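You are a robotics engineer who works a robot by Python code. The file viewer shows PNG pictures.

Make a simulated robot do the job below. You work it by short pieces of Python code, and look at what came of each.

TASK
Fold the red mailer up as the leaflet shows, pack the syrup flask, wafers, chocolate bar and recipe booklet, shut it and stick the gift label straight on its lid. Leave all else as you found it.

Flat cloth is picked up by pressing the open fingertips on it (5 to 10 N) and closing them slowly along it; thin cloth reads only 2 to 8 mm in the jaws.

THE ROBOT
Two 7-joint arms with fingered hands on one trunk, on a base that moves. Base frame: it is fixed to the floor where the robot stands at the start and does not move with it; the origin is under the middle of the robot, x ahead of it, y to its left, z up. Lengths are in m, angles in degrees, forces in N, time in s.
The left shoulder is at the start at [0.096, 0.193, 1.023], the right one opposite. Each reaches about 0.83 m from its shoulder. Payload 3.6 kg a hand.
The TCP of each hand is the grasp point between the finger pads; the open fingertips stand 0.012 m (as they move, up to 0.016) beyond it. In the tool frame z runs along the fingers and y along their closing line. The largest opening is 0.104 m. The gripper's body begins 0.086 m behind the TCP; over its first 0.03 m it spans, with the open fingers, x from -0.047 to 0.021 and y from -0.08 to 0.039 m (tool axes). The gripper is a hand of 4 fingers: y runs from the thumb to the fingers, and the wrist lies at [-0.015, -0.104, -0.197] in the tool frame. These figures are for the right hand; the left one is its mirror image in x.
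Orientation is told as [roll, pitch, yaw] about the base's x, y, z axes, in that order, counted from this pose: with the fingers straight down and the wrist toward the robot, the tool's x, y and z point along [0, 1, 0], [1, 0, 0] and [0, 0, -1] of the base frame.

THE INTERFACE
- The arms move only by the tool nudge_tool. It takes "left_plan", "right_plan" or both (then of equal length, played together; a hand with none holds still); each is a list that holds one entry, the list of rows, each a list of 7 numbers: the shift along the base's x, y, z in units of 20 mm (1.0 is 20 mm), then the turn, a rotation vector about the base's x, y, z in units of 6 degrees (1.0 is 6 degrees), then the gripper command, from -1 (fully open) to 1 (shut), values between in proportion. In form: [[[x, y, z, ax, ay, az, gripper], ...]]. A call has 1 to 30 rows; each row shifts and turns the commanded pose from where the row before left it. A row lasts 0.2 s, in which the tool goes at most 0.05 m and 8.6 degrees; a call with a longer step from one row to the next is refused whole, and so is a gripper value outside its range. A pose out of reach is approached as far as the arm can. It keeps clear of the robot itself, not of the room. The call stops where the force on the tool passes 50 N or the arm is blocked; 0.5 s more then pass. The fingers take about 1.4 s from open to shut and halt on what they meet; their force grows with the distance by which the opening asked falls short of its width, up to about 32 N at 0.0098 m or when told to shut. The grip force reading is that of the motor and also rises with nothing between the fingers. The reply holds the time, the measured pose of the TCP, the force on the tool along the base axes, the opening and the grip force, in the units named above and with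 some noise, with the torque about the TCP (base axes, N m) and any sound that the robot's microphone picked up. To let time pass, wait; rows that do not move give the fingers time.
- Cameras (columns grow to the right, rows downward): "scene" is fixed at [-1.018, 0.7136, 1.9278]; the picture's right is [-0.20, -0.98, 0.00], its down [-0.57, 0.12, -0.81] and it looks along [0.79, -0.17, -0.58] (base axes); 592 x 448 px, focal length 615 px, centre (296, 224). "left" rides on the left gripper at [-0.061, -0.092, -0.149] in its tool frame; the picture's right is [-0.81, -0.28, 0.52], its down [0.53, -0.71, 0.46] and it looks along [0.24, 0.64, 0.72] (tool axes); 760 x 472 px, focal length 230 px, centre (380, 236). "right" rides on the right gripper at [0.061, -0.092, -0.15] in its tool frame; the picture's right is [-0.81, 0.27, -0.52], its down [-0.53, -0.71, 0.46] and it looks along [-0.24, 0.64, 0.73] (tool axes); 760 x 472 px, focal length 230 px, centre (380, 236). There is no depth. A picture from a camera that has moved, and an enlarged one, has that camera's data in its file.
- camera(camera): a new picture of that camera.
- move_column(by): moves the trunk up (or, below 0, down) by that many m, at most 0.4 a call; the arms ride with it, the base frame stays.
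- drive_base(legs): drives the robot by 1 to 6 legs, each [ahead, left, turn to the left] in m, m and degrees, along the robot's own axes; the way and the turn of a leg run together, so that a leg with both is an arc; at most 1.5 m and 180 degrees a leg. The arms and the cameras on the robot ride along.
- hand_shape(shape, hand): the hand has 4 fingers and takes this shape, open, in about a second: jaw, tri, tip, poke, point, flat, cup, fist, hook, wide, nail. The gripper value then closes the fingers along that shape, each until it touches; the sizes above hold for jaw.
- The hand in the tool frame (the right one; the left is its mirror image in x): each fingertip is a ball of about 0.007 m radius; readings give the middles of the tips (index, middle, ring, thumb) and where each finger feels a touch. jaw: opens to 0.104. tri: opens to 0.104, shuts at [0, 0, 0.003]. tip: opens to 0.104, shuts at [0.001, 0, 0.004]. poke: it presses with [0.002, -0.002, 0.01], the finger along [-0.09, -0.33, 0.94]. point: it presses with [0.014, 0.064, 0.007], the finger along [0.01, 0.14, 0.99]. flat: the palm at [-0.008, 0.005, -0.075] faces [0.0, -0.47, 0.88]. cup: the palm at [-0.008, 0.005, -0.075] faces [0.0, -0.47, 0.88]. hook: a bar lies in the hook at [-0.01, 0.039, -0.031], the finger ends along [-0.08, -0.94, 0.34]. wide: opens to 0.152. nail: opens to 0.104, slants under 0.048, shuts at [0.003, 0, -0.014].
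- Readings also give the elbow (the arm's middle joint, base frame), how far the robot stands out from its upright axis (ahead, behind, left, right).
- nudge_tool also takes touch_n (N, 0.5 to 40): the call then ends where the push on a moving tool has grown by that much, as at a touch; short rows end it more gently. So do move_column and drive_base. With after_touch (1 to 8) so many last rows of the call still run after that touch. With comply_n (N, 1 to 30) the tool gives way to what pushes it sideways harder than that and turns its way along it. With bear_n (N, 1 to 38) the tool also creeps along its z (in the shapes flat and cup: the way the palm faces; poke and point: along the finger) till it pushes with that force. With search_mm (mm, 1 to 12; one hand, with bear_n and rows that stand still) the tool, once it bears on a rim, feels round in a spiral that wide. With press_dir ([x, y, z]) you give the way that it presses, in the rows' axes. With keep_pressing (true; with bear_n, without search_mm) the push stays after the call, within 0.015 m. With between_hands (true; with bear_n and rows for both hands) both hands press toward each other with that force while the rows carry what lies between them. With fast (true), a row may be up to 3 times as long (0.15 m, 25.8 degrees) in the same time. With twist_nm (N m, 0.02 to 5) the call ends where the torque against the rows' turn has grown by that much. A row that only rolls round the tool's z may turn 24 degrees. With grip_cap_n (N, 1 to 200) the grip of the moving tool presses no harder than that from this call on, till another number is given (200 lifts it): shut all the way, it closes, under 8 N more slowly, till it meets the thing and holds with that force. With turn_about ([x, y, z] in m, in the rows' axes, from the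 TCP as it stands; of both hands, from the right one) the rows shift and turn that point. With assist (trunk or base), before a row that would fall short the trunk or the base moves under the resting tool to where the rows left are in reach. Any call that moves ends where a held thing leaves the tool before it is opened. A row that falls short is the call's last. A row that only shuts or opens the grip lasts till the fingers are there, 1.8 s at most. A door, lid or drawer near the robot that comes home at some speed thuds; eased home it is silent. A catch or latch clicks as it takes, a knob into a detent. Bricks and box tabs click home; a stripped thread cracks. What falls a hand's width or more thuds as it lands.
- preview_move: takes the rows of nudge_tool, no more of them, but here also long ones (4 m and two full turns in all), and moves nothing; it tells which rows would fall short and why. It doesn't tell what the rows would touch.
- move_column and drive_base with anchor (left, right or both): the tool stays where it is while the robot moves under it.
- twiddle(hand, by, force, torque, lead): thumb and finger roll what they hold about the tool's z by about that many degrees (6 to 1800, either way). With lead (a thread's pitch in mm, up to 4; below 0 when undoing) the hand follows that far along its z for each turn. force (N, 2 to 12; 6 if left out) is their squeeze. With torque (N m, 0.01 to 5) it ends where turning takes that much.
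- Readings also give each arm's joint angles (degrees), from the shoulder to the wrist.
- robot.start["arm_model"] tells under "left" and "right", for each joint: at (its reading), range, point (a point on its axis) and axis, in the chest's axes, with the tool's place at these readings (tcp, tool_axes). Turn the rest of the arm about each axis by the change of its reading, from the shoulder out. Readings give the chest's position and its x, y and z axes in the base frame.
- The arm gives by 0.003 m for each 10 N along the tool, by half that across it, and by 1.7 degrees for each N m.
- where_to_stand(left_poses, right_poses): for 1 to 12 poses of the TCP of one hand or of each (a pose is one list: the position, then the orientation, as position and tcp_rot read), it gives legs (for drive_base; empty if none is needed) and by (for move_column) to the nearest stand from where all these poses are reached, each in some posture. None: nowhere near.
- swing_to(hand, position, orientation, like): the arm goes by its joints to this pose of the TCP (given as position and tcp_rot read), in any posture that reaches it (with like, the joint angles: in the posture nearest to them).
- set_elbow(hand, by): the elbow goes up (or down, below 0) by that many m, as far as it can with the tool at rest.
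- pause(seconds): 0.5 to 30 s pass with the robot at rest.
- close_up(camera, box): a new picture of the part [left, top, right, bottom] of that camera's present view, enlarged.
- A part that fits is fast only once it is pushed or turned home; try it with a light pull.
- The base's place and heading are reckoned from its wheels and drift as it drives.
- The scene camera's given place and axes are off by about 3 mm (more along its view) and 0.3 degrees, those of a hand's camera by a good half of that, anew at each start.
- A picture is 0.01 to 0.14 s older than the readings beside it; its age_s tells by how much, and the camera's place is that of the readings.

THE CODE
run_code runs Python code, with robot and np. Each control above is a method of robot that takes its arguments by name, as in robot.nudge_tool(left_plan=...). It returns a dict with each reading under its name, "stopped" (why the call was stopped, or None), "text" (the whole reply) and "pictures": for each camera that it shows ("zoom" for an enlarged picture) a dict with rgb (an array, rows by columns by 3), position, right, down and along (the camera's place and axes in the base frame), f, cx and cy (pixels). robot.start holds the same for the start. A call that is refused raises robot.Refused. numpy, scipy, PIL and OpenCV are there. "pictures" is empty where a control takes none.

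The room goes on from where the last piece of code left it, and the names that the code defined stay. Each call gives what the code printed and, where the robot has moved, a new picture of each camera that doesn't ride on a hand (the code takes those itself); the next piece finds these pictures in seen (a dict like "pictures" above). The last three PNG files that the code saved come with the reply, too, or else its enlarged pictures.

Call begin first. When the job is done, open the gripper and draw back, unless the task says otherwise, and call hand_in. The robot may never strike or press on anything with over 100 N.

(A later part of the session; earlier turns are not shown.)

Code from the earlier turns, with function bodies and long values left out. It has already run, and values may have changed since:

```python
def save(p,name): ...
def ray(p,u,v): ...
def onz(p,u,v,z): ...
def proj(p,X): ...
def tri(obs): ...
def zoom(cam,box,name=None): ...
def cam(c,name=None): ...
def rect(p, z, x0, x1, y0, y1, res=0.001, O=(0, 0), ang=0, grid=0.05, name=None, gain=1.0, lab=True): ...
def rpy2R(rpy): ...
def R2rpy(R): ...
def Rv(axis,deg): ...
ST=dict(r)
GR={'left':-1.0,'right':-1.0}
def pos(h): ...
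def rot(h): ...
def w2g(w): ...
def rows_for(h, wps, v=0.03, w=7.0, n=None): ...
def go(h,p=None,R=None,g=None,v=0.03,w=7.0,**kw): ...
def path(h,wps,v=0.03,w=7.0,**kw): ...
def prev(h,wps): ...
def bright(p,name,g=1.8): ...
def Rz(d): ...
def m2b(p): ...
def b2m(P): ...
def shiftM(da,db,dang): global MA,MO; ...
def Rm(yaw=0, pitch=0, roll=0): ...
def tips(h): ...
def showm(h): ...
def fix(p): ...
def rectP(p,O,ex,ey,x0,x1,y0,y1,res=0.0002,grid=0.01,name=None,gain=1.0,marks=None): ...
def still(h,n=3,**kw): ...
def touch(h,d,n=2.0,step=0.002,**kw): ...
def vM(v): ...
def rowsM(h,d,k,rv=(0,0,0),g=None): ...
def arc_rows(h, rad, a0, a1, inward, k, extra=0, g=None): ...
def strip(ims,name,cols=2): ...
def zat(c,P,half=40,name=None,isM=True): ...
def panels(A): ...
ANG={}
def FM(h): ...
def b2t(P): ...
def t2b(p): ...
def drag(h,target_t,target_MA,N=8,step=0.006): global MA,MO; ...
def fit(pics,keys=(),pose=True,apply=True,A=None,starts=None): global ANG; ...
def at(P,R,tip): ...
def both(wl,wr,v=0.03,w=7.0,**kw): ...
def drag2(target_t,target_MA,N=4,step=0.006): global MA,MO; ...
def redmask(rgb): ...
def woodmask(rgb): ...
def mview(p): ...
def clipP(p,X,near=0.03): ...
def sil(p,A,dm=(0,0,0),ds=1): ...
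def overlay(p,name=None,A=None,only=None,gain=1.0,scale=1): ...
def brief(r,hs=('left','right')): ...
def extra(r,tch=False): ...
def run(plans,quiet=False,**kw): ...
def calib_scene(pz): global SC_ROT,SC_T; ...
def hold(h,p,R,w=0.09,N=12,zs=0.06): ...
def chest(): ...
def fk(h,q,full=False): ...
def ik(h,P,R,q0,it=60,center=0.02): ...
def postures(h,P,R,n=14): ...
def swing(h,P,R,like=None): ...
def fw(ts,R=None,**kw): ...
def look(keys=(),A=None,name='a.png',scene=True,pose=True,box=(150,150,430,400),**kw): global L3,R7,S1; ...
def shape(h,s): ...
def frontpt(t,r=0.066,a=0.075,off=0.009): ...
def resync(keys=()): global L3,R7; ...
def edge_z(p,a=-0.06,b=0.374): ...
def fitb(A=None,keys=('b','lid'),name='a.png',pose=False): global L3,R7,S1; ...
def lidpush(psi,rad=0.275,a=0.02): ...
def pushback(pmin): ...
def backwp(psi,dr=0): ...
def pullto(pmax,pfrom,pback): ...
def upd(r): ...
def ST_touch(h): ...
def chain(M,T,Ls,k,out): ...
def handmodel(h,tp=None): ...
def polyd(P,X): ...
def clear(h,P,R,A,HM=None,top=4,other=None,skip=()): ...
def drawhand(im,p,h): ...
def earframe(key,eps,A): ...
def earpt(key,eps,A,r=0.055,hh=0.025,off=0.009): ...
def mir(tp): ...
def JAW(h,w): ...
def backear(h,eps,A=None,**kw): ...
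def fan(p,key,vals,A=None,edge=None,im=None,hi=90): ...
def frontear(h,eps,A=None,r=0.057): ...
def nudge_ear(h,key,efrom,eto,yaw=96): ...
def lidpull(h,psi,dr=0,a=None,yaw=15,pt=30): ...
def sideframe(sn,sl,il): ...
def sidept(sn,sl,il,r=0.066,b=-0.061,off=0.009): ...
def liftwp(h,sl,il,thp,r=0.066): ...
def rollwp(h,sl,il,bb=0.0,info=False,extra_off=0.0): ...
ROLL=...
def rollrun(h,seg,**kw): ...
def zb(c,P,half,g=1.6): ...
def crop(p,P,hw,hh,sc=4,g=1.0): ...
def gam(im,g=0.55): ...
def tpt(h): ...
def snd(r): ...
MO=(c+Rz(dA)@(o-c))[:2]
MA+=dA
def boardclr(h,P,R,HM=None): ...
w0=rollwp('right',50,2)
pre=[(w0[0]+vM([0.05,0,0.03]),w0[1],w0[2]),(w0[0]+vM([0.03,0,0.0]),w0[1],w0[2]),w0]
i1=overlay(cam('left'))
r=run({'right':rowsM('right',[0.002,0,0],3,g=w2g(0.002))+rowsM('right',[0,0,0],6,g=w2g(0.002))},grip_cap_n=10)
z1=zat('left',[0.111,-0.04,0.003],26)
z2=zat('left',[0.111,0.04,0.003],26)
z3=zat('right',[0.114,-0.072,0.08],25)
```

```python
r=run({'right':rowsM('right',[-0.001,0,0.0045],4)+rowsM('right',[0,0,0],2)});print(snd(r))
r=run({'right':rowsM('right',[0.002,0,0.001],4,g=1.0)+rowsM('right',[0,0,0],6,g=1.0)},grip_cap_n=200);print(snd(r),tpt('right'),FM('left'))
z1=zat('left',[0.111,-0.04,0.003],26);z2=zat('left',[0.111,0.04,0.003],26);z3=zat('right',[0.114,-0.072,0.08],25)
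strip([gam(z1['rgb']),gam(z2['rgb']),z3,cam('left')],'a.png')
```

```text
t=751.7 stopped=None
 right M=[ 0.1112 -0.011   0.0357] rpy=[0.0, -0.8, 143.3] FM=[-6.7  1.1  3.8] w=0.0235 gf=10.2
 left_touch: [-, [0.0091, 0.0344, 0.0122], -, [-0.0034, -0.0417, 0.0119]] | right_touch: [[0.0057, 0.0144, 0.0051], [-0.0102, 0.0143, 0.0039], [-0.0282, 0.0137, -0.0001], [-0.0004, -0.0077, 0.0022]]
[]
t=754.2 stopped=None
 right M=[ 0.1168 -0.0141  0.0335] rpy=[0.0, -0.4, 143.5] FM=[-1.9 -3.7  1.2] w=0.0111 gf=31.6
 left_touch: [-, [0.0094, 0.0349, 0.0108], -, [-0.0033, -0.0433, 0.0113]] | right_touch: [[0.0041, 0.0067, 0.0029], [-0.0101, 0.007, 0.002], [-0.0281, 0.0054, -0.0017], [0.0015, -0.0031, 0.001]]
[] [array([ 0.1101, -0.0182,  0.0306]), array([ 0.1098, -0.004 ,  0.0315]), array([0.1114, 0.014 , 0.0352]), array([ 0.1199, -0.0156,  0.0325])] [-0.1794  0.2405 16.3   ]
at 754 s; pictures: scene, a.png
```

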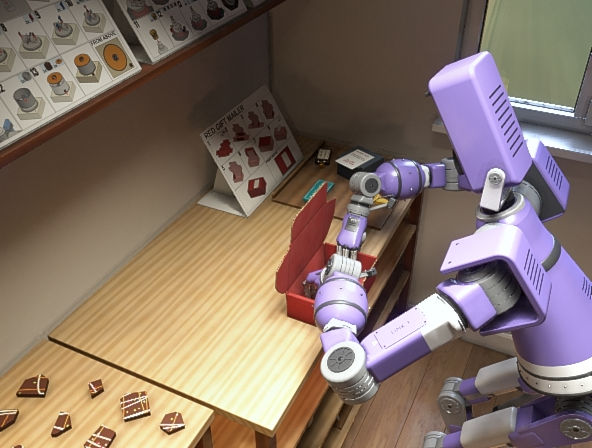

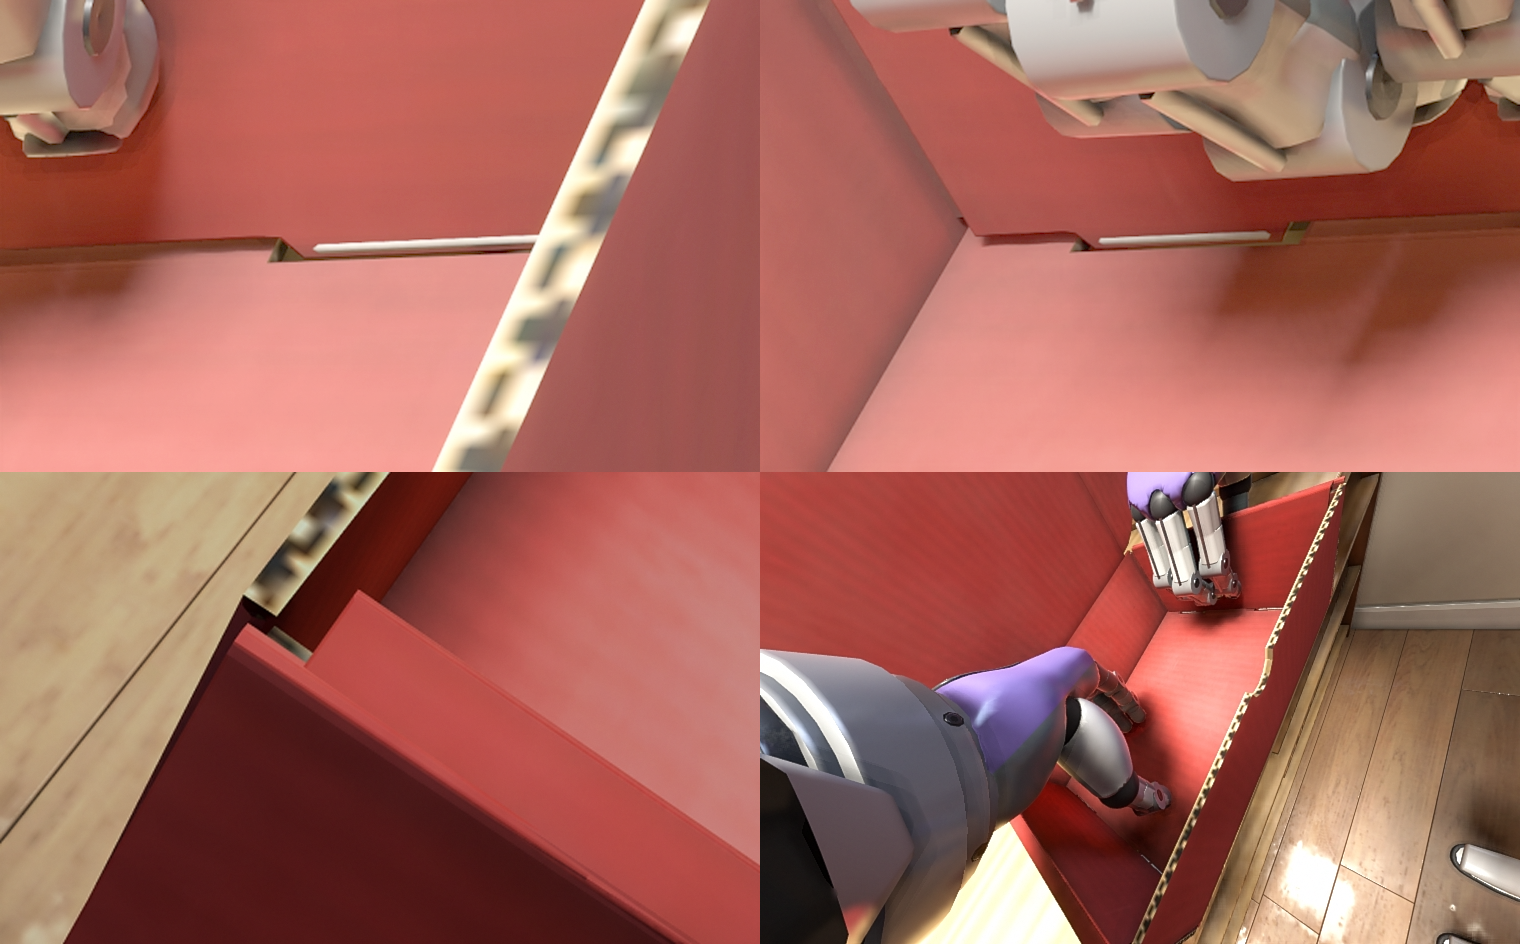

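```python
r=still('right',4,grip_cap_n=7);print(snd(r))
r=run({'left':rowsM('left',[0,0,0.02],3,g=w2g(0.066))+rowsM('left',[0.0,-0.005,0.10],5,g=w2g(0.066))})
shape('left','poke');il_=np.array(ST['left_fingertips'][0])
R=Rm(-42,28,8);oR=('right',pos('right'),rot('right'),None)
wps=[(m2b([0.045,-0.04,0.122]),Rm(-42,10,4),None),(at([0.1125,-0.054,0.106],R,il_),R,None)]
for w_ in wps: print(clear('left',w_[0],w_[1],ANG,other=oR))
r=prev('left',wps)
look(keys=('b','lid'))
```

```text
t=755.5 stopped=None
 right M=[ 0.1168 -0.0137  0.0335] rpy=[0.0, -0.4, 143.5] FM=[-2.4 -2.7  3.2] w=0.0137 gf=7.3
 left_touch: [-, [0.0088, 0.0348, 0.0119], -, [-0.0034, -0.043, 0.0112]] | right_touch: [[0.0064, 0.0071, 0.003], [-0.0108, 0.0052, 0.0026], [-0.0266, 0.006, -0.0011], [0.0012, -0.0035, 0.0014]]
[]
t=757.6 stopped=None
 left M=[-0.0493 -0.0066  0.1278] rpy=[-0.2, -0.1, 15.1] FM=[ 0.1  0.2 -0.4] w=0.0663 gf=0.1
 right_touch: [[0.0064, 0.0062, 0.0029], [-0.0106, 0.0066, 0.0023], [-0.0274, 0.0055, -0.0015], [0.0011, -0.0038, 0.0022]]
[(23, 'OTHER palm', 'idx2'), (47, 'f', 'idx2'), (66, 'ir', 'idx2'), (70, 'lid', 'palm')]
[(9, 'OTHER palm', 'mid0'), (18, 'ir', 'idx2'), (18, 'sr', 'idx2'), (21, 'efr', 'idx2')]
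every row is in reach
left fingertips at the last pose, as now bent (base frame): [[0.217, 0.262, 0.904], [0.188, 0.26, 0.947], [0.178, 0.273, 0.954], [0.195, 0.248, 0.94]]
fit [ 0.0054  0.0165 -7.4893] {'b': np.float64(88.6), 'lid': np.float64(2.6)} -0.84
T [-0.092   0.4097 -0.    ] -7.4
at 760 s; pictures: scene, a.png
```

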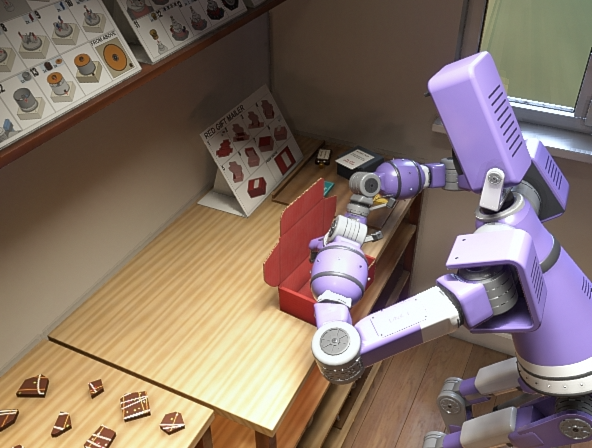

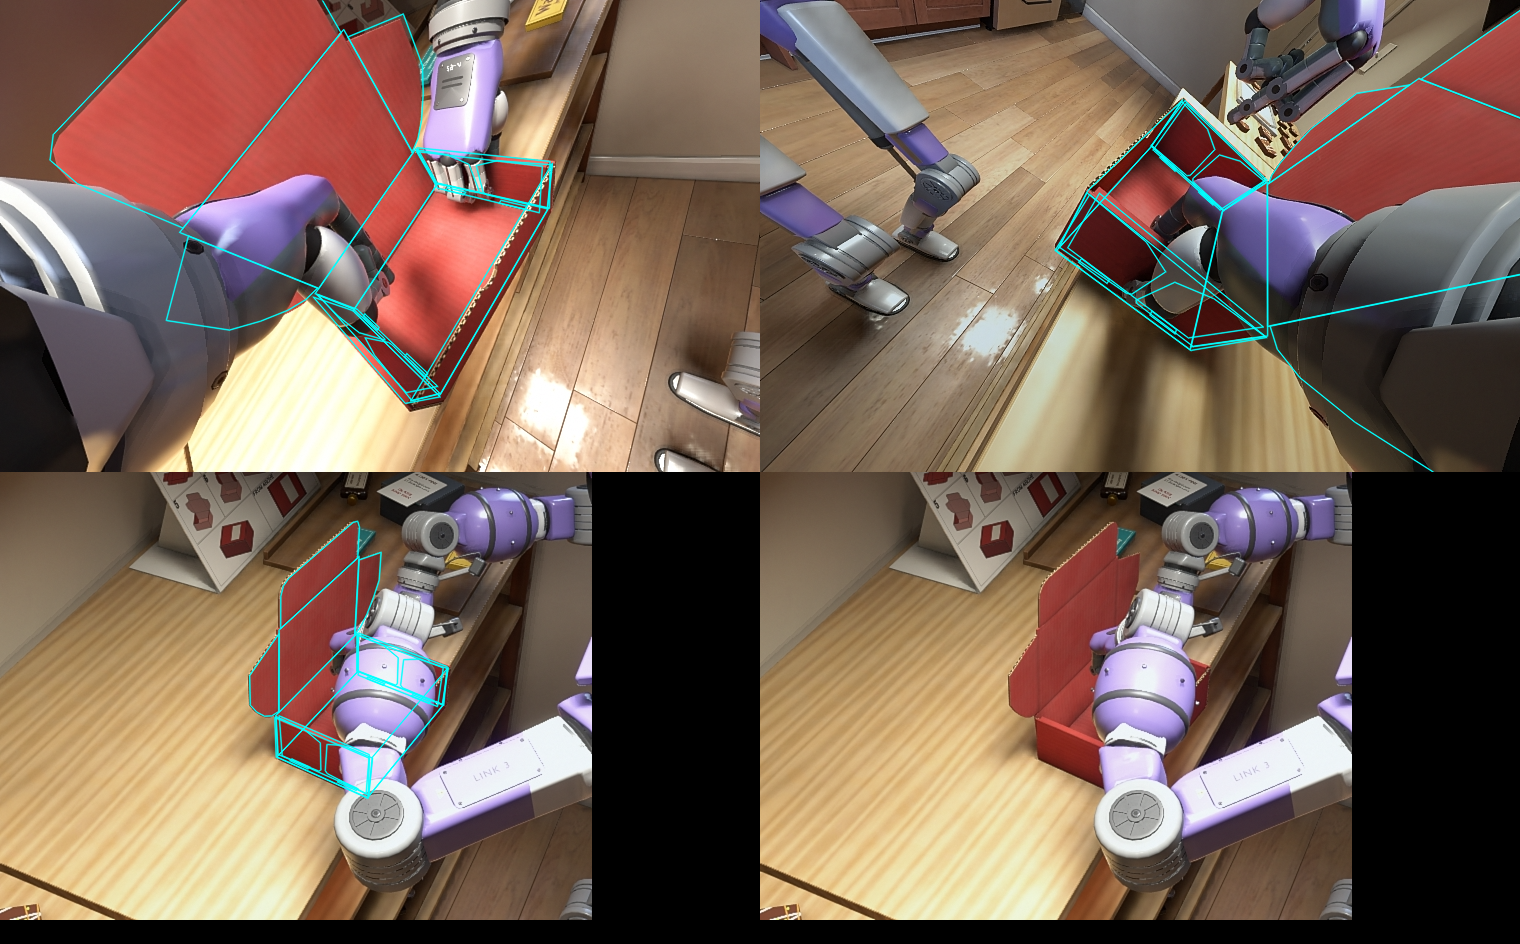

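```python
d=t2b([0,0.06,0])-t2b([0,0,0])
r=run({'right':[[*map(float,d/12/0.02),0,0,0,GR['right']] for _ in range(12)]+rowsM('right',[0,0,0],2)},grip_cap_n=9)
MO=MO+d[:2]
look(keys=('b','lid'))
print(tpt('right'))
```

```text
t=762.7 stopped=None
 right M=[0.1057 0.0437 0.0336] rpy=[0.1, -0.4, 143.4] FM=[-0.5 -2.3  5.4] w=0.0074 gf=8.4
 right_touch: [[0.0055, 0.0047, 0.0048], [-0.0115, 0.0048, 0.0029], [-0.0271, 0.0052, -0.0011], [-0.0008, -0.0043, 0.0028]] | heard: click, click
fit [ 0.0003 -0.0167  8.1794] {'b': np.float64(87.6), 'lid': np.float64(5.8)} -0.864
T [-0.0939  0.4532 -0.    ] 0.8
[array([ 0.1073, -0.0207,  0.0288]), array([ 0.1074, -0.0037,  0.0307]), array([0.1072, 0.0119, 0.0347]), array([ 0.1164, -0.0145,  0.0308])]
at 763 s; pictures: scene, a.png
```

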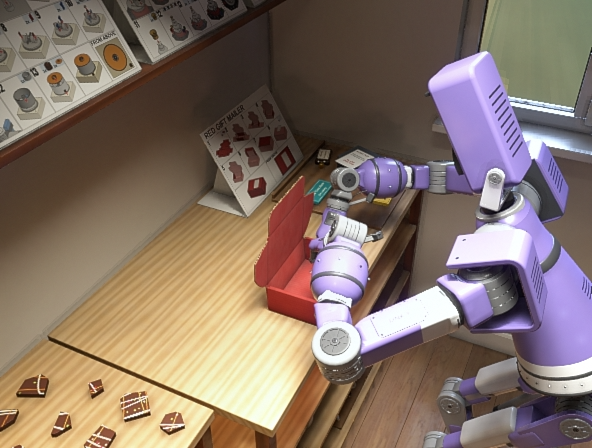

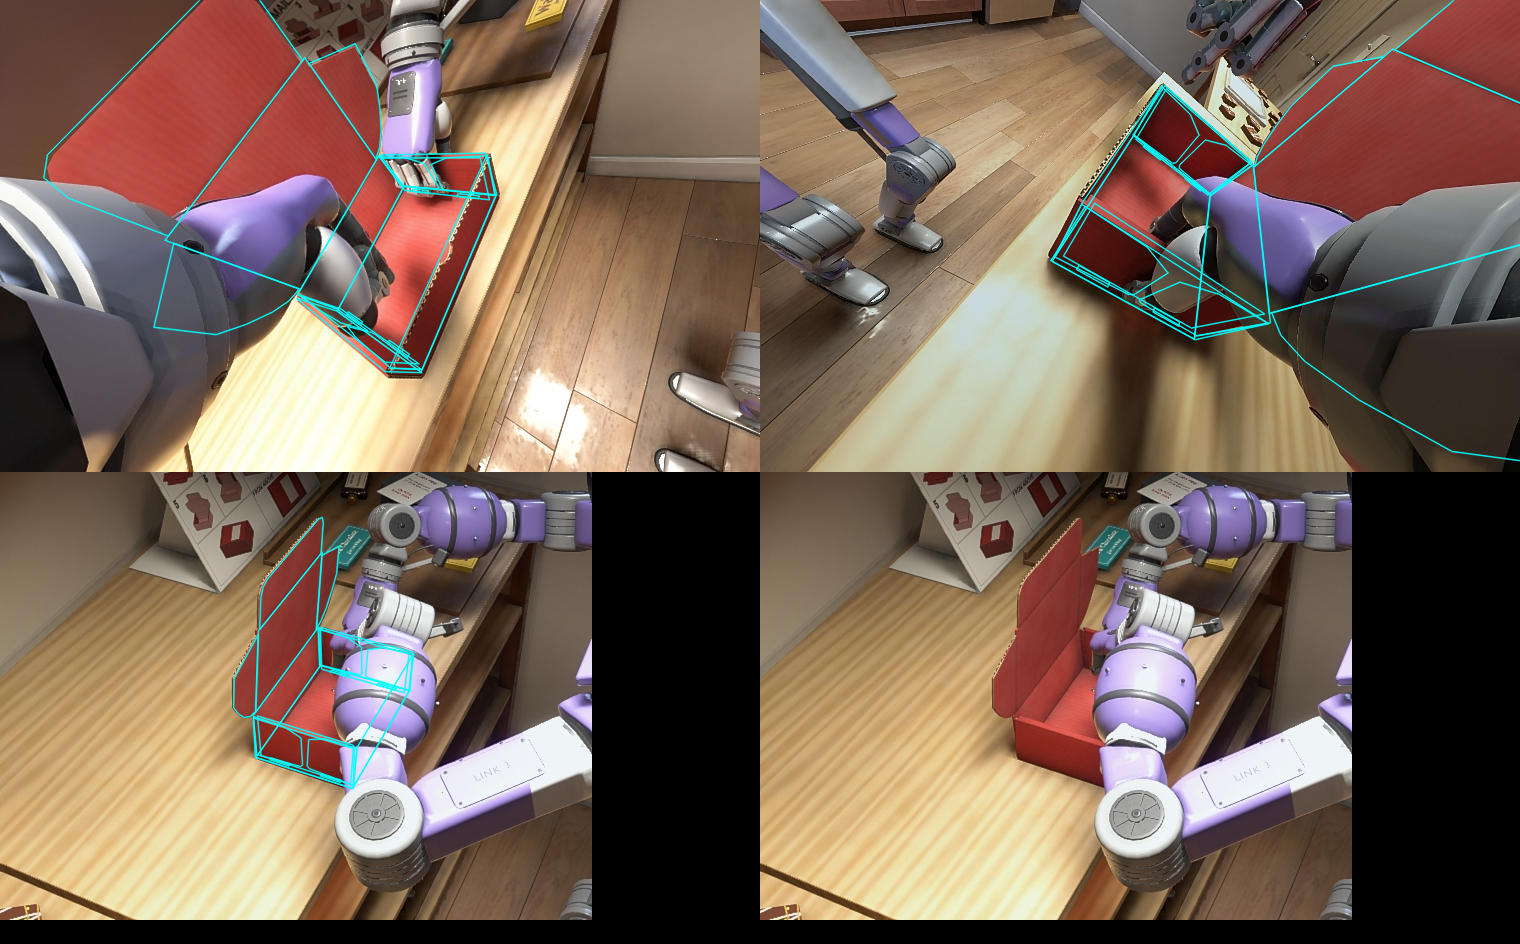

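```python
shiftM(-0.0027,-0.001,0)
R=Rm(-42,30,10);oR=('right',pos('right'),rot('right'),None)
wps=[(m2b([0.045,-0.055,0.122]),Rm(-42,12,4),None),(at([0.1125,-0.056,0.100],R,il_),R,None)]
for w_ in wps: print(clear('left',w_[0],w_[1],ANG,other=oR))
print(clear('left',at([0.1125,-0.056,0.087],R,il_),R,ANG,other=oR))
r=prev('left',wps)
if 'short' not in r['text']:
    path('left',wps,0.015,4,quiet=True);still('left',2,quiet=True);showm('left')
    z1=zat('left',[0.114,-0.074,0.08],20);z2=zat('right',[0.114,-0.072,0.08],24)
    strip([gam(z1['rgb'],0.7),z2],'a.png')
```

```text
[(29, 'OTHER palm', 'idx2'), (38, 'f', 'idx2'), (66, 'ir', 'idx2'), (71, 'efr', 'idx2')]
[(8, 'OTHER palm', 'mid0'), (12, 'ir', 'idx2'), (12, 'sr', 'idx2'), (15, 'efr', 'idx2')]
[(-1, 'ir', 'idx2'), (0, 'sr', 'idx2'), (2, 'efr', 'idx2'), (6, 'OTHER palm', 'ring0')]
every row is in reach
left fingertips at the last pose, as now bent (base frame): [[0.253, 0.308, 0.898], [0.224, 0.304, 0.94], [0.213, 0.317, 0.948], [0.232, 0.292, 0.933]]
left M pos [ 0.1107 -0.0571  0.1002] tips
 [[ 0.1129 -0.0563  0.0977]
 [ 0.0917 -0.0774  0.1395]
 [ 0.0755 -0.0735  0.1472]
 [ 0.1058 -0.0829  0.1322]]
at 766 s; pictures: scene, a.png
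```

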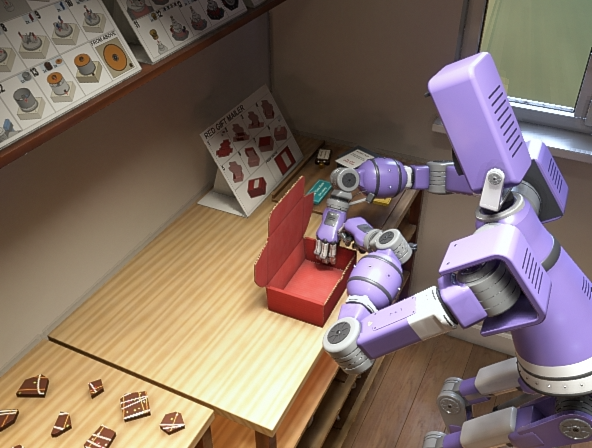

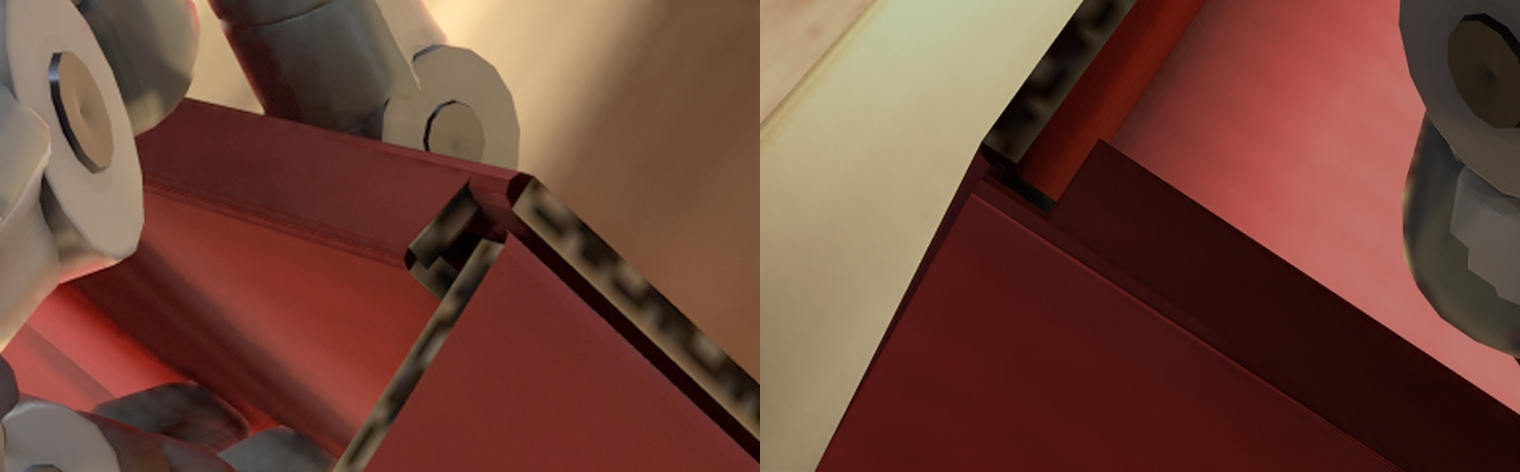

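```python
Xo=b2m(tri([(z1,470,181),(z2,1052-760,212)])[0]);Xi=b2m(tri([(z1,408,250),(z2,1100-760,140)])[0]);print(Xo,Xi)
ta=Xi[0]+0.0015
R=rot('left')
go('left',at([ta,-0.056,0.093],R,il_),R,v=0.004,quiet=True);still('left',2,quiet=True)
r=touch('left',vM([0,0,-0.010]),2.5,step=0.001,quiet=True);print(tpt('left'))
r=still('left',14,bear_n=30,keep_pressing=True,press_dir=[0,0,-1]);print(snd(r),tpt('left'))
zz=gam(zat('left',[0.114,-0.074,0.08],20)['rgb'],0.7)
r=run({'left':rowsM('left',[0,0,0.014],7)+rowsM('left',[-0.01,0,0.015],2)},quiet=True);print(snd(r))
r=run({'right':rowsM('right',[0,0,0],6,g=w2g(0.022))+rowsM('right',[0,0,0],5,g=w2g(0.04))},grip_cap_n=200);print(snd(r))
r=run({'right':rowsM('right',[0,0,0.09],5)},quiet=True)
wps=[(m2b([0.04,-0.04,0.122]),Rm(-45,15,4),None),(m2b([0.0,-0.0,0.11]),Rm(-60,15,0),None),(m2b([-0.01,0.0,0.095]),Rm(-80,30,0),None)]
path('left',wps,0.02,5,quiet=True);still('left',2,quiet=True)
strip([zz,gam(zat('left',[0.111,-0.04,0.003],24)['rgb']),gam(zat('left',[0.111,0.04,0.003],24)['rgb']),overlay(cam('left'))],'a.png')
```

```text
[ 0.1183 -0.078   0.0807] [ 0.1123 -0.078   0.0817]
t=769.6 stopped=stopped in row 9 (left hand): the force on the tool changed by as much as was asked; the commanded pose now lies on the row's line, as far along as the tool got
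 left M=[ 0.1121 -0.0566  0.0908] rpy=[10.4, -30.3, 12.0] FM=[0.  0.3 1.6] w=0.0 gf=0.0
 left_touch: [[-0.0024, -0.003, 0.0079], -, -, -] | right_touch: [[0.006, 0.005, 0.004], [-0.0113, 0.0047, 0.0019], [-0.027, 0.0046, 0.0006], [0.0001, -0.0048, 0.0027]] | stopped in row 9 (left hand): the force on the tool changed by as much as was asked; the commanded pose now lies on the row's line, as far along as the tool got
[array([ 0.1138, -0.056 ,  0.0822]), None, None, None]
t=772.9 stopped=None
 left M=[ 0.1141 -0.0583  0.074 ] rpy=[10.0, -30.0, 11.6] FM=[ 1.2 -1.8 31.5] w=0.0 gf=0.1
 left_touch: [[0.0031, -0.0019, 0.0017], -, [0.0357, 0.0289, -0.0311], [-0.0019, -0.0208, -0.0194]] | right_touch: [[0.006, 0.007, 0.0038], [-0.0101, 0.0052, 0.002], -, [-0.0013, -0.0027, 0.0038]]
[] [array([ 0.1109, -0.0568,  0.0721]), None, array([ 0.0966, -0.0334,  0.1203]), array([ 0.0995, -0.0821,  0.0799])]
[]
t=780.9 stopped=None
 right M=[ 0.1125 -0.0125  0.0373] rpy=[0.0, -0.1, 143.5] FM=[-0.4 -0.6 -0.2] w=0.041 gf=0.0
[]
at 786 s; pictures: scene, a.png
```

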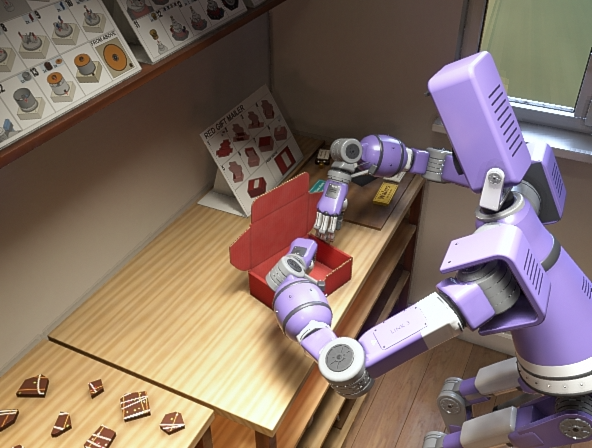

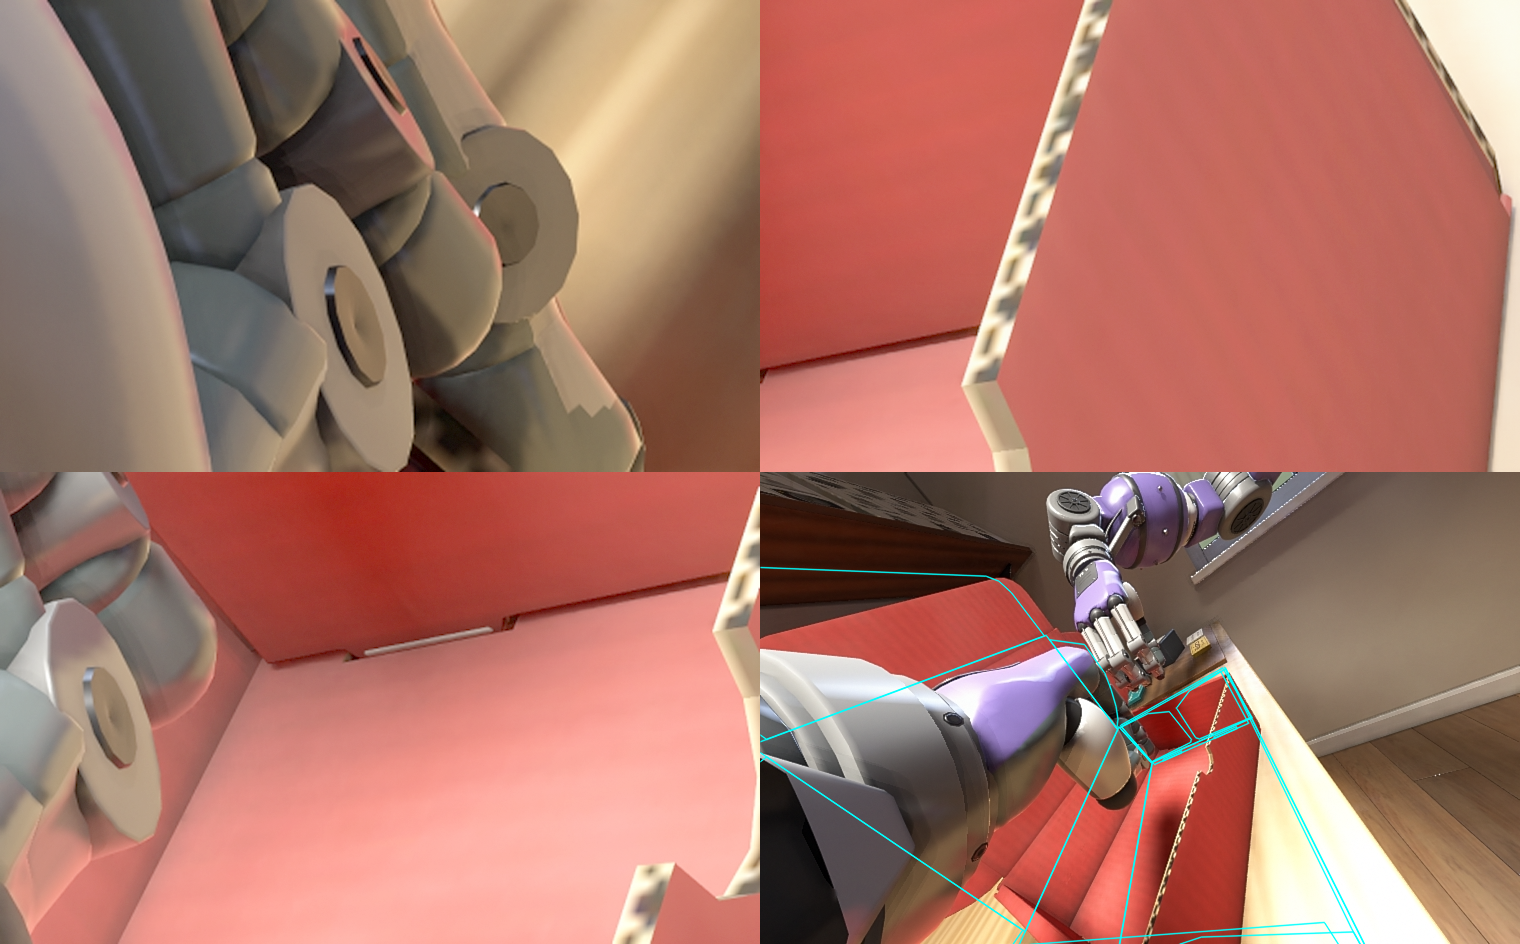

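```python
c=m2b([0.115,-0.01,0]);o=np.array([*MO,0.8]);dA=-21
MO=(c+Rz(dA)@(o-c))[:2];MA+=dA
look(keys=('b','lid'))
look(keys=('b','lid'))
showm('left');showm('right')
```

```text
fit [-0.0085 -0.0088  0.5854] {'b': np.float64(85.2), 'lid': np.float64(9.7)} -0.792
T [-0.0969  0.4875 -0.    ] -19.6
fit [ 0.0006  0.0002 -0.0881] {'b': np.float64(85.8), 'lid': np.float64(9.0)} -0.793
T [-0.0963  0.4876 -0.    ] -19.7
left M pos [ 0.0036 -0.0365  0.0968] tips
 [[ 0.0065 -0.0371  0.0949]
 [-0.0241 -0.0421  0.136 ]
 [-0.0387 -0.0318  0.1404]
 [-0.0136 -0.0538  0.1311]]
right M pos [ 0.1256 -0.0051  0.1241] tips
 [[ 0.1018 -0.0199  0.1203]
 [ 0.0964 -0.0041  0.1199]
 [ 0.0919  0.0116  0.1241]
 [ 0.152   0.0045  0.1215]]
at 786 s; pictures: a.png
```

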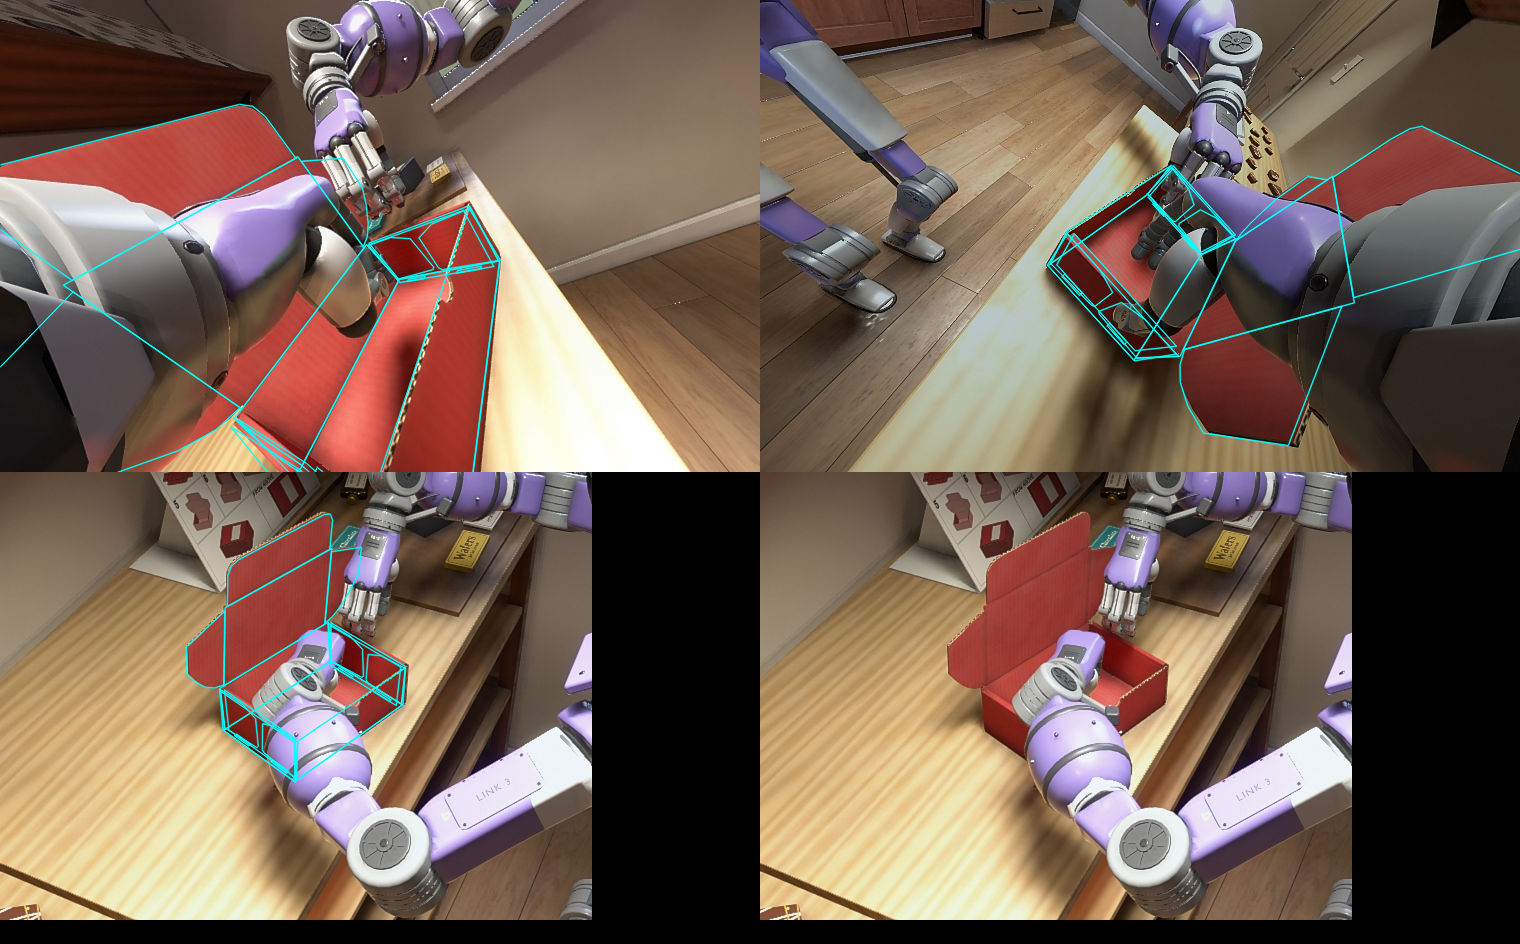

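```python
path('right',[(m2b([0.17,-0.04,0.15]),Rm(85,5),None)],0.025,6,quiet=True)
wps=[(m2b([-0.0,-0.01,0.10]),Rm(-75,22,0),None)]
print(clear('left',*wps[0][:2],ANG));r=prev('left',wps)
path('left',wps,0.02,5,quiet=True);still('left',2,quiet=True)
ims=[gam(zat('left',[0.111,-0.04,0.003],24)['rgb']),gam(zat('left',[0.111,0.04,0.003],24)['rgb'])]
path('left',[(m2b([-0.08,-0.05,0.14]),Rm(-60,10,0),None),(m2b([-0.20,-0.06,0.15]),Rm(-45,5,0),None)],0.025,6,quiet=True)
wps=[(m2b([0.06,-0.03,0.14]),Rm(75,15,0),None),(m2b([0.0,-0.01,0.11]),Rm(75,22,0),None)]
print(clear('right',*wps[1][:2],ANG));r=prev('right',wps)
if 'short' not in r['text']:
    path('right',wps,0.02,5,quiet=True);still('right',2,quiet=True)
    ims+=[gam(zat('right',[-0.111,-0.04,0.003],24)['rgb']),gam(zat('right',[-0.111,0.04,0.003],24)['rgb'])]
strip(ims,'a.png')
```

```text
[(40, 'lid', 'palm'), (52, 'tuck', 'palm'), (57, 'dl', 'wrist'), (57, 'f', 'thenar')]
every row is in reach
left fingertips at the last pose, as now bent (base frame): [[0.207, 0.441, 0.897], [0.197, 0.464, 0.942], [0.203, 0.48, 0.948], [0.189, 0.451, 0.936]]
[(39, 'lid', 'palm'), (46, 'tuck', 'palm'), (56, 'f', 'th2'), (57, 'dr', 'wrist')]
every row is in reach
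right fingertips at the last pose, as now bent (base frame): [[0.193, 0.465, 0.916], [0.209, 0.471, 0.916], [0.225, 0.474, 0.92], [0.215, 0.419, 0.896]]
at 795 s; pictures: scene, a.png
```

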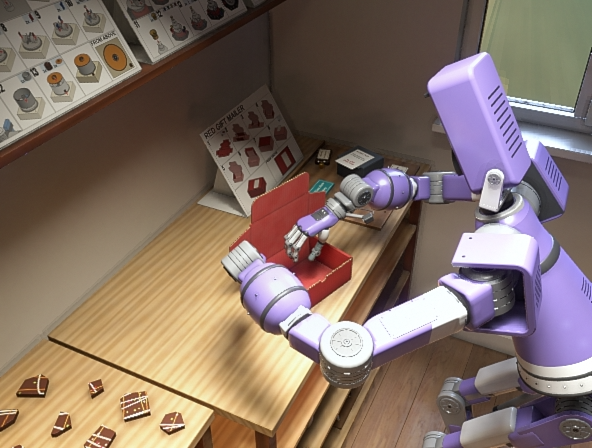

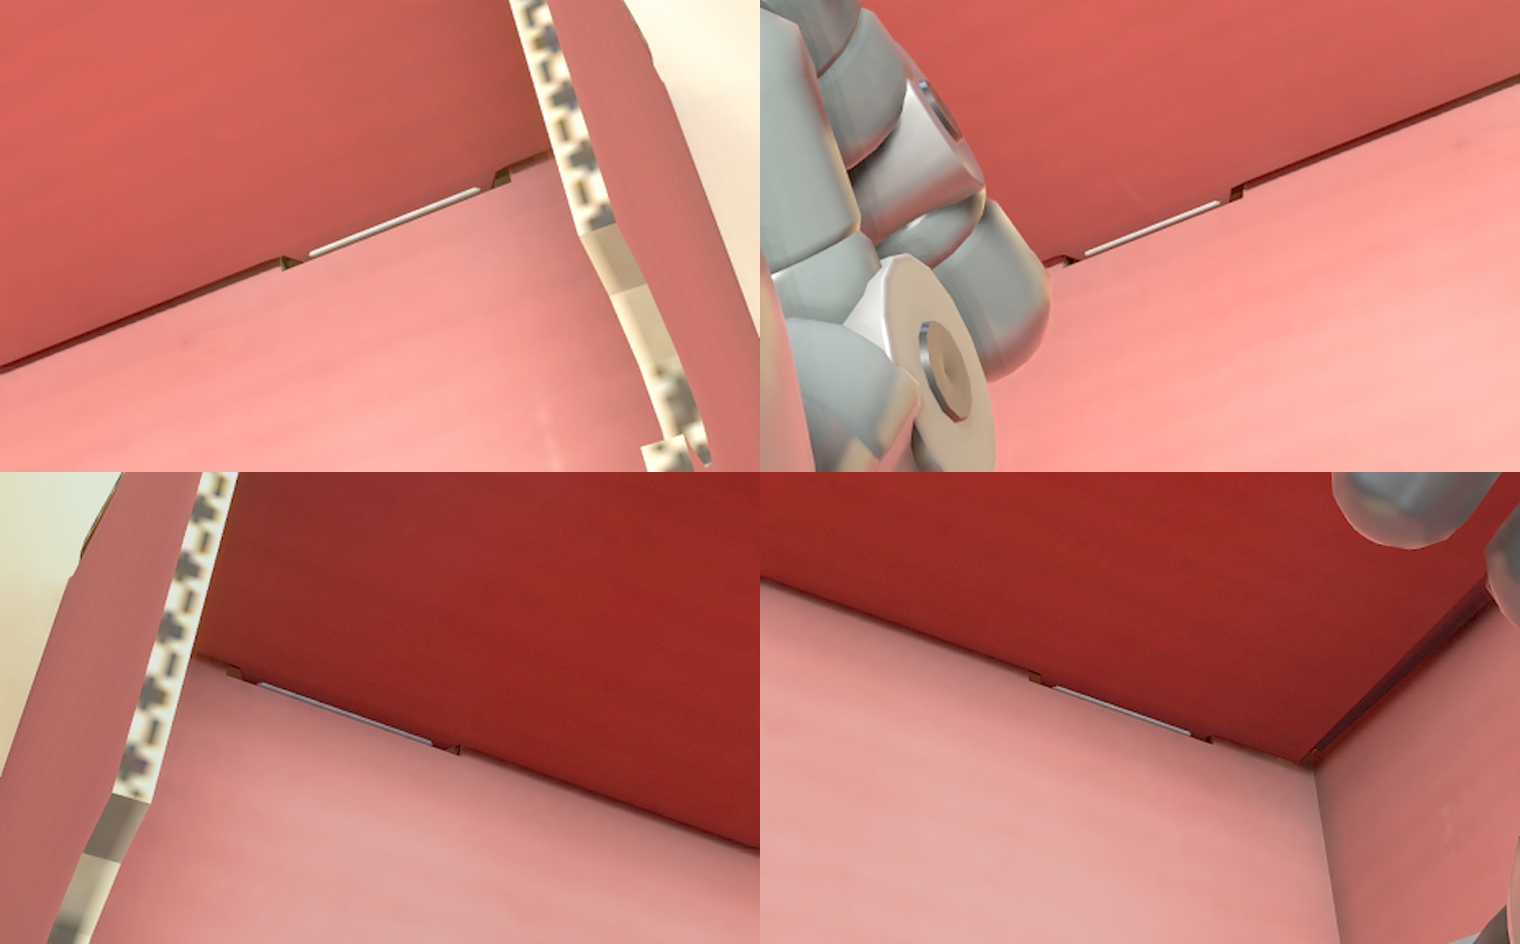

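```python
path('right',[(m2b([0.08,-0.04,0.15]),Rm(75,15,0),None),(m2b([0.22,-0.02,0.15]),Rm(70,10,0),None)],0.025,6,quiet=True)
il_=np.array(ST['left_fingertips'][0])
R=Rm(-35,12,0)
p0=np.array([-0.085,-0.056,0.068])
wps=[(at(p0+[0,0,0.05],R,il_),R,None),(at(p0,R,il_),R,None)]
for w_ in wps: print(clear('left',w_[0],w_[1],ANG))
r=prev('left',wps)
path('left',wps,0.02,5,quiet=True)
c=m2b([0.06,0.02,0]);P0=m2b([-0.085,-0.068,0.068])
wps=[(c+Rz(t)@(P0-c)-(Rz(t)@R)@il_,Rz(t)@R,None) for t in(0,5,10,15,19)]
path('left',wps,0.005,3);still('left',2,quiet=True)
o=np.array([*MO,0.8]);MO=(c+Rz(19)@(o-c))[:2];MA+=19
look(keys=('b','lid'))
```

```text
[(37, 'f', 'idx2'), (39, 'il', 'idx2'), (42, 'efl', 'idx2'), (43, 'sl', 'idx2')]
[(6, 'f', 'th1'), (13, 'il', 'th1'), (15, 'efl', 'th1'), (17, 'sl', 'th1')]
every row is in reach
left fingertips at the last pose, as now bent (base frame): [[0.122, 0.488, 0.867], [0.108, 0.499, 0.915], [0.103, 0.515, 0.922], [0.109, 0.484, 0.909]]
t=802.6 stopped=None
 left M=[-0.0503 -0.1112  0.0707] rpy=[0.0, -12.1, 17.8] FM=[ 0.6 -0.4 -0.1] w=0.0 gf=0.0
fit [ 0.0003 -0.0058 -7.7954] {'b': np.float64(88.4), 'lid': np.float64(5.1)} -0.929
T [-0.0932  0.4611 -0.    ] -8.5
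at 803 s; pictures: scene, a.png
```

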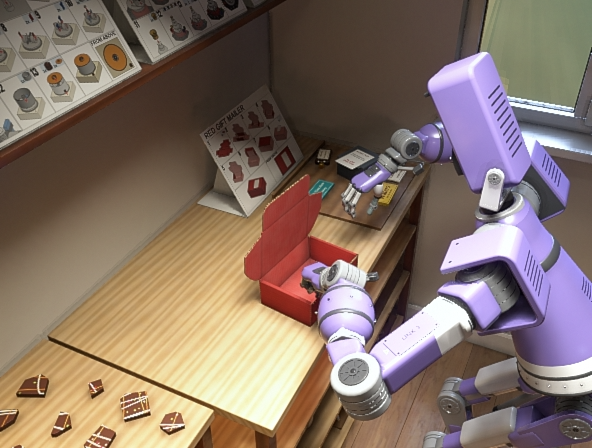

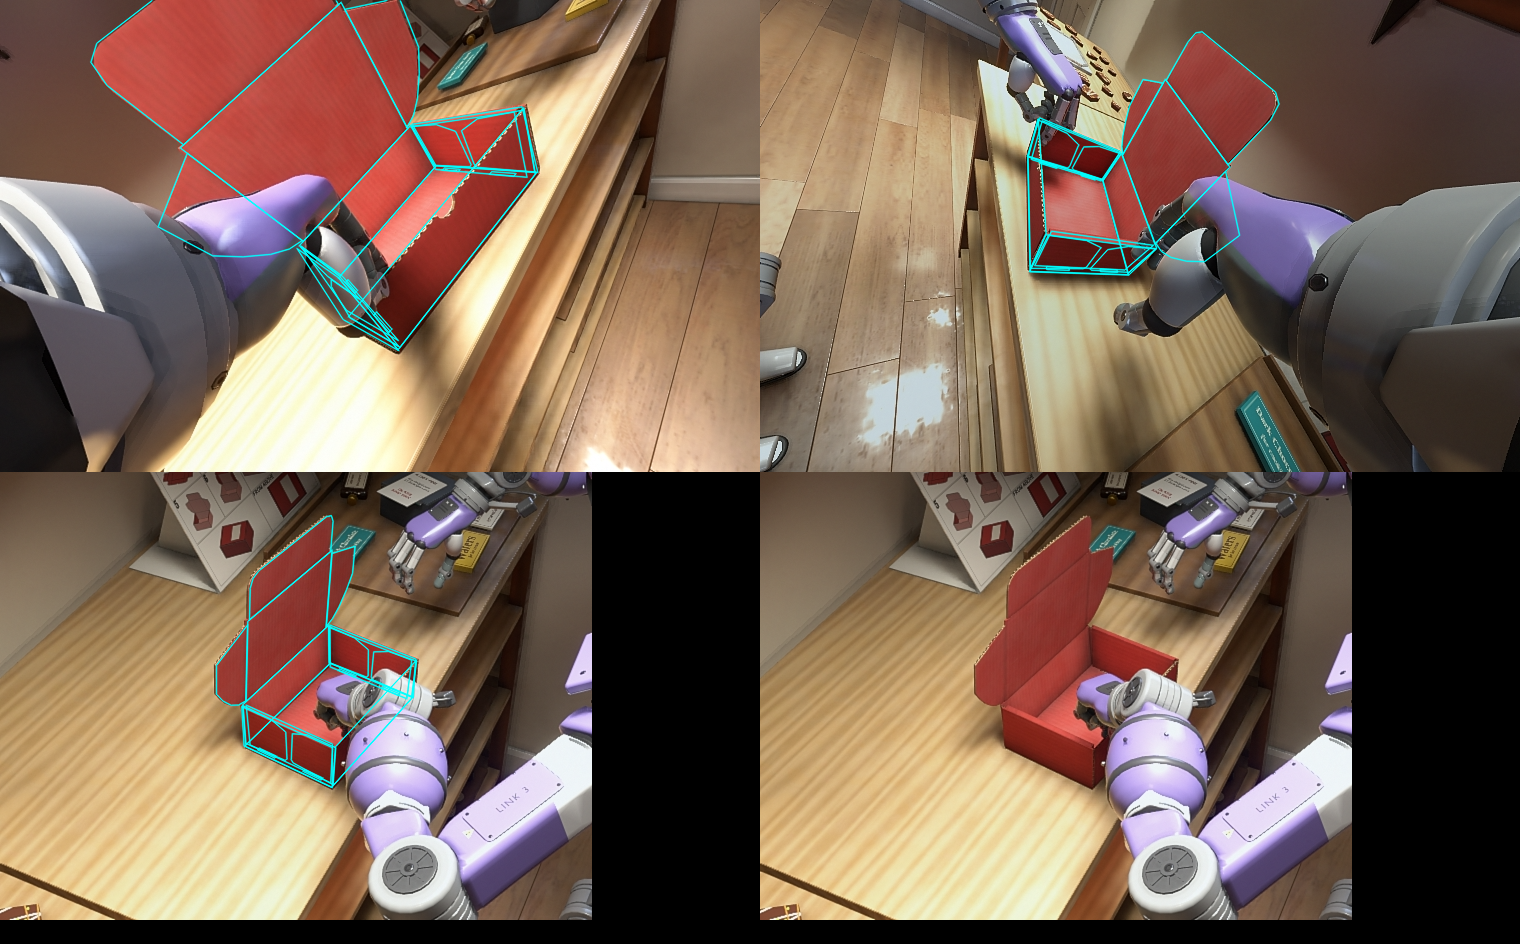

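```python
shape('right','poke');ix=np.array(ST['right_fingertips'][0])
R=Rm(45,30,-10);oL=('left',pos('left'),rot('left'),None)
p0=np.array([0.10,-0.097,0.045])
wps=[(at(p0+[0.05,-0.005,0.07],R,ix),R,None),(at(p0+[0,0,0.03],R,ix),R,None),(at(p0,R,ix),R,None)]
for w_ in wps: print(clear('right',w_[0],w_[1],ANG,other=oL))
print(clear('right',at(p0+[0,0.012,0],R,ix),R,ANG,other=oL));showm('left')
r=prev('right',wps)
if 'short' not in r['text']:
    path('right',wps,0.02,5,quiet=True)
    r=run({'right':rowsM('right',[0,0.011+0.026,0],10)+rowsM('right',[0,0,0],2)})
    c=m2b([-0.075,-0.07,0]);o=np.array([*MO,0.8]);MO=(c+Rz(8.5)@(o-c))[:2];MA+=8.5
    look(keys=('b','lid'))
```

```text
[(46, 'f', 'idx2'), (46, 'sr', 'idx2'), (48, 'efr', 'idx2'), (52, 'ir', 'idx2')]
[(9, 'f', 'idx2'), (14, 'efr', 'idx2'), (17, 'ir', 'idx2'), (17, 'sr', 'idx2')]
[(5, 'f', 'ring0'), (5, 'sr', 'ring0'), (7, 'efr', 'ring0'), (9, 'ir', 'ring0')]
[(-2, 'f', 'mid1'), (1, 'efr', 'mid1'), (2, 'sr', 'ring1'), (3, 'ir', 'mid1')]
left M pos [-0.0781 -0.0737  0.0708] tips
 [[-0.0756 -0.0749  0.0677]
 [-0.0923 -0.081   0.1164]
 [-0.1093 -0.0786  0.1229]
 [-0.0779 -0.0867  0.1108]]
right hand would fall short: row 3, 4 (row 3: joint 4 at its end (1 is at the shoulder); short by 0.015 m and 4.0 degrees; another posture of the arm reaches the last pose; with assist the robot looks for a place from which the rows are in reach)
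right fingertips at the last pose, as now bent (base frame): [[0.203, 0.285, 0.845], [0.205, 0.257, 0.887], [0.221, 0.249, 0.895], [0.193, 0.263, 0.88]]
at 806 s; pictures: scene
```

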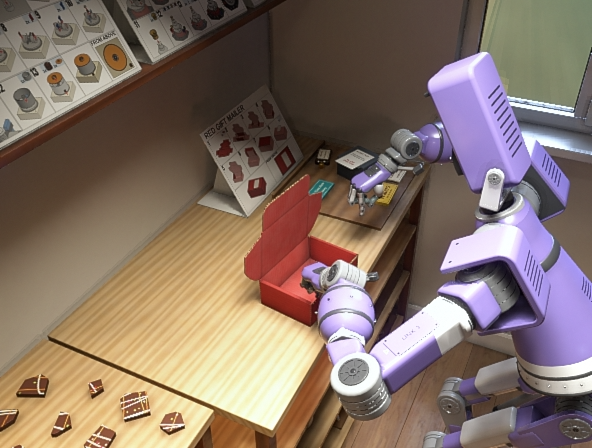

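```python
R=Rm(88,22,-22)
p0=np.array([0.10,-0.10,0.06])
wps=[(at(p0+[0.05,0.0,0.06],R,ix),R,None),(at(p0+[0,0,0.025],R,ix),R,None),(at(p0,R,ix),R,None)]
for w_ in wps: print(clear('right',w_[0],w_[1],ANG,other=oL))
print(clear('right',at(p0+[0,0.013,0],R,ix),R,ANG,other=oL))
r=prev('right',wps)
if 'short' not in r['text']:
    path('right',wps,0.02,5,quiet=True)
    r=run({'right':rowsM('right',[0,0.012+0.026,0],10)+rowsM('right',[0,0,0],2)})
    c=m2b([-0.075,-0.07,0]);o=np.array([*MO,0.8]);MO=(c+Rz(8.5)@(o-c))[:2];MA+=8.5
    look(keys=('b','lid'))
```

```text
[(49, 'f', 'idx2'), (49, 'sr', 'idx2'), (50, 'efr', 'idx2'), (54, 'ir', 'idx2')]
[(12, 'f', 'idx2'), (17, 'efr', 'idx2'), (20, 'ir', 'idx2'), (20, 'sr', 'idx2')]
[(12, 'f', 'idx2'), (17, 'efr', 'idx2'), (19, 'sr', 'idx2'), (20, 'ir', 'idx2')]
[(-1, 'f', 'idx2'), (8, 'efr', 'idx2'), (8, 'ir', 'idx2'), (10, 'sr', 'idx2')]
every row is in reach
right fingertips at the last pose, as now bent (base frame): [[0.201, 0.283, 0.86], [0.209, 0.262, 0.905], [0.224, 0.265, 0.916], [0.198, 0.258, 0.895]]
t=811.2 stopped=None
 right M=[ 0.102  -0.0603  0.0626] rpy=[-22.1, -21.7, 132.6] FM=[ 0.4 -0.1  0.9] w=0.0 gf=0.0
 right_touch: [[-0.0036, 0.0023, 0.0093], -, -, -]
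fit [0.0022 0.0023 1.5893] {'b': np.float64(87.6), 'lid': np.float64(6.1)} -0.864
T [-0.1005  0.4753 -0.    ] 1.6
at 811 s; pictures: scene, a.png
```

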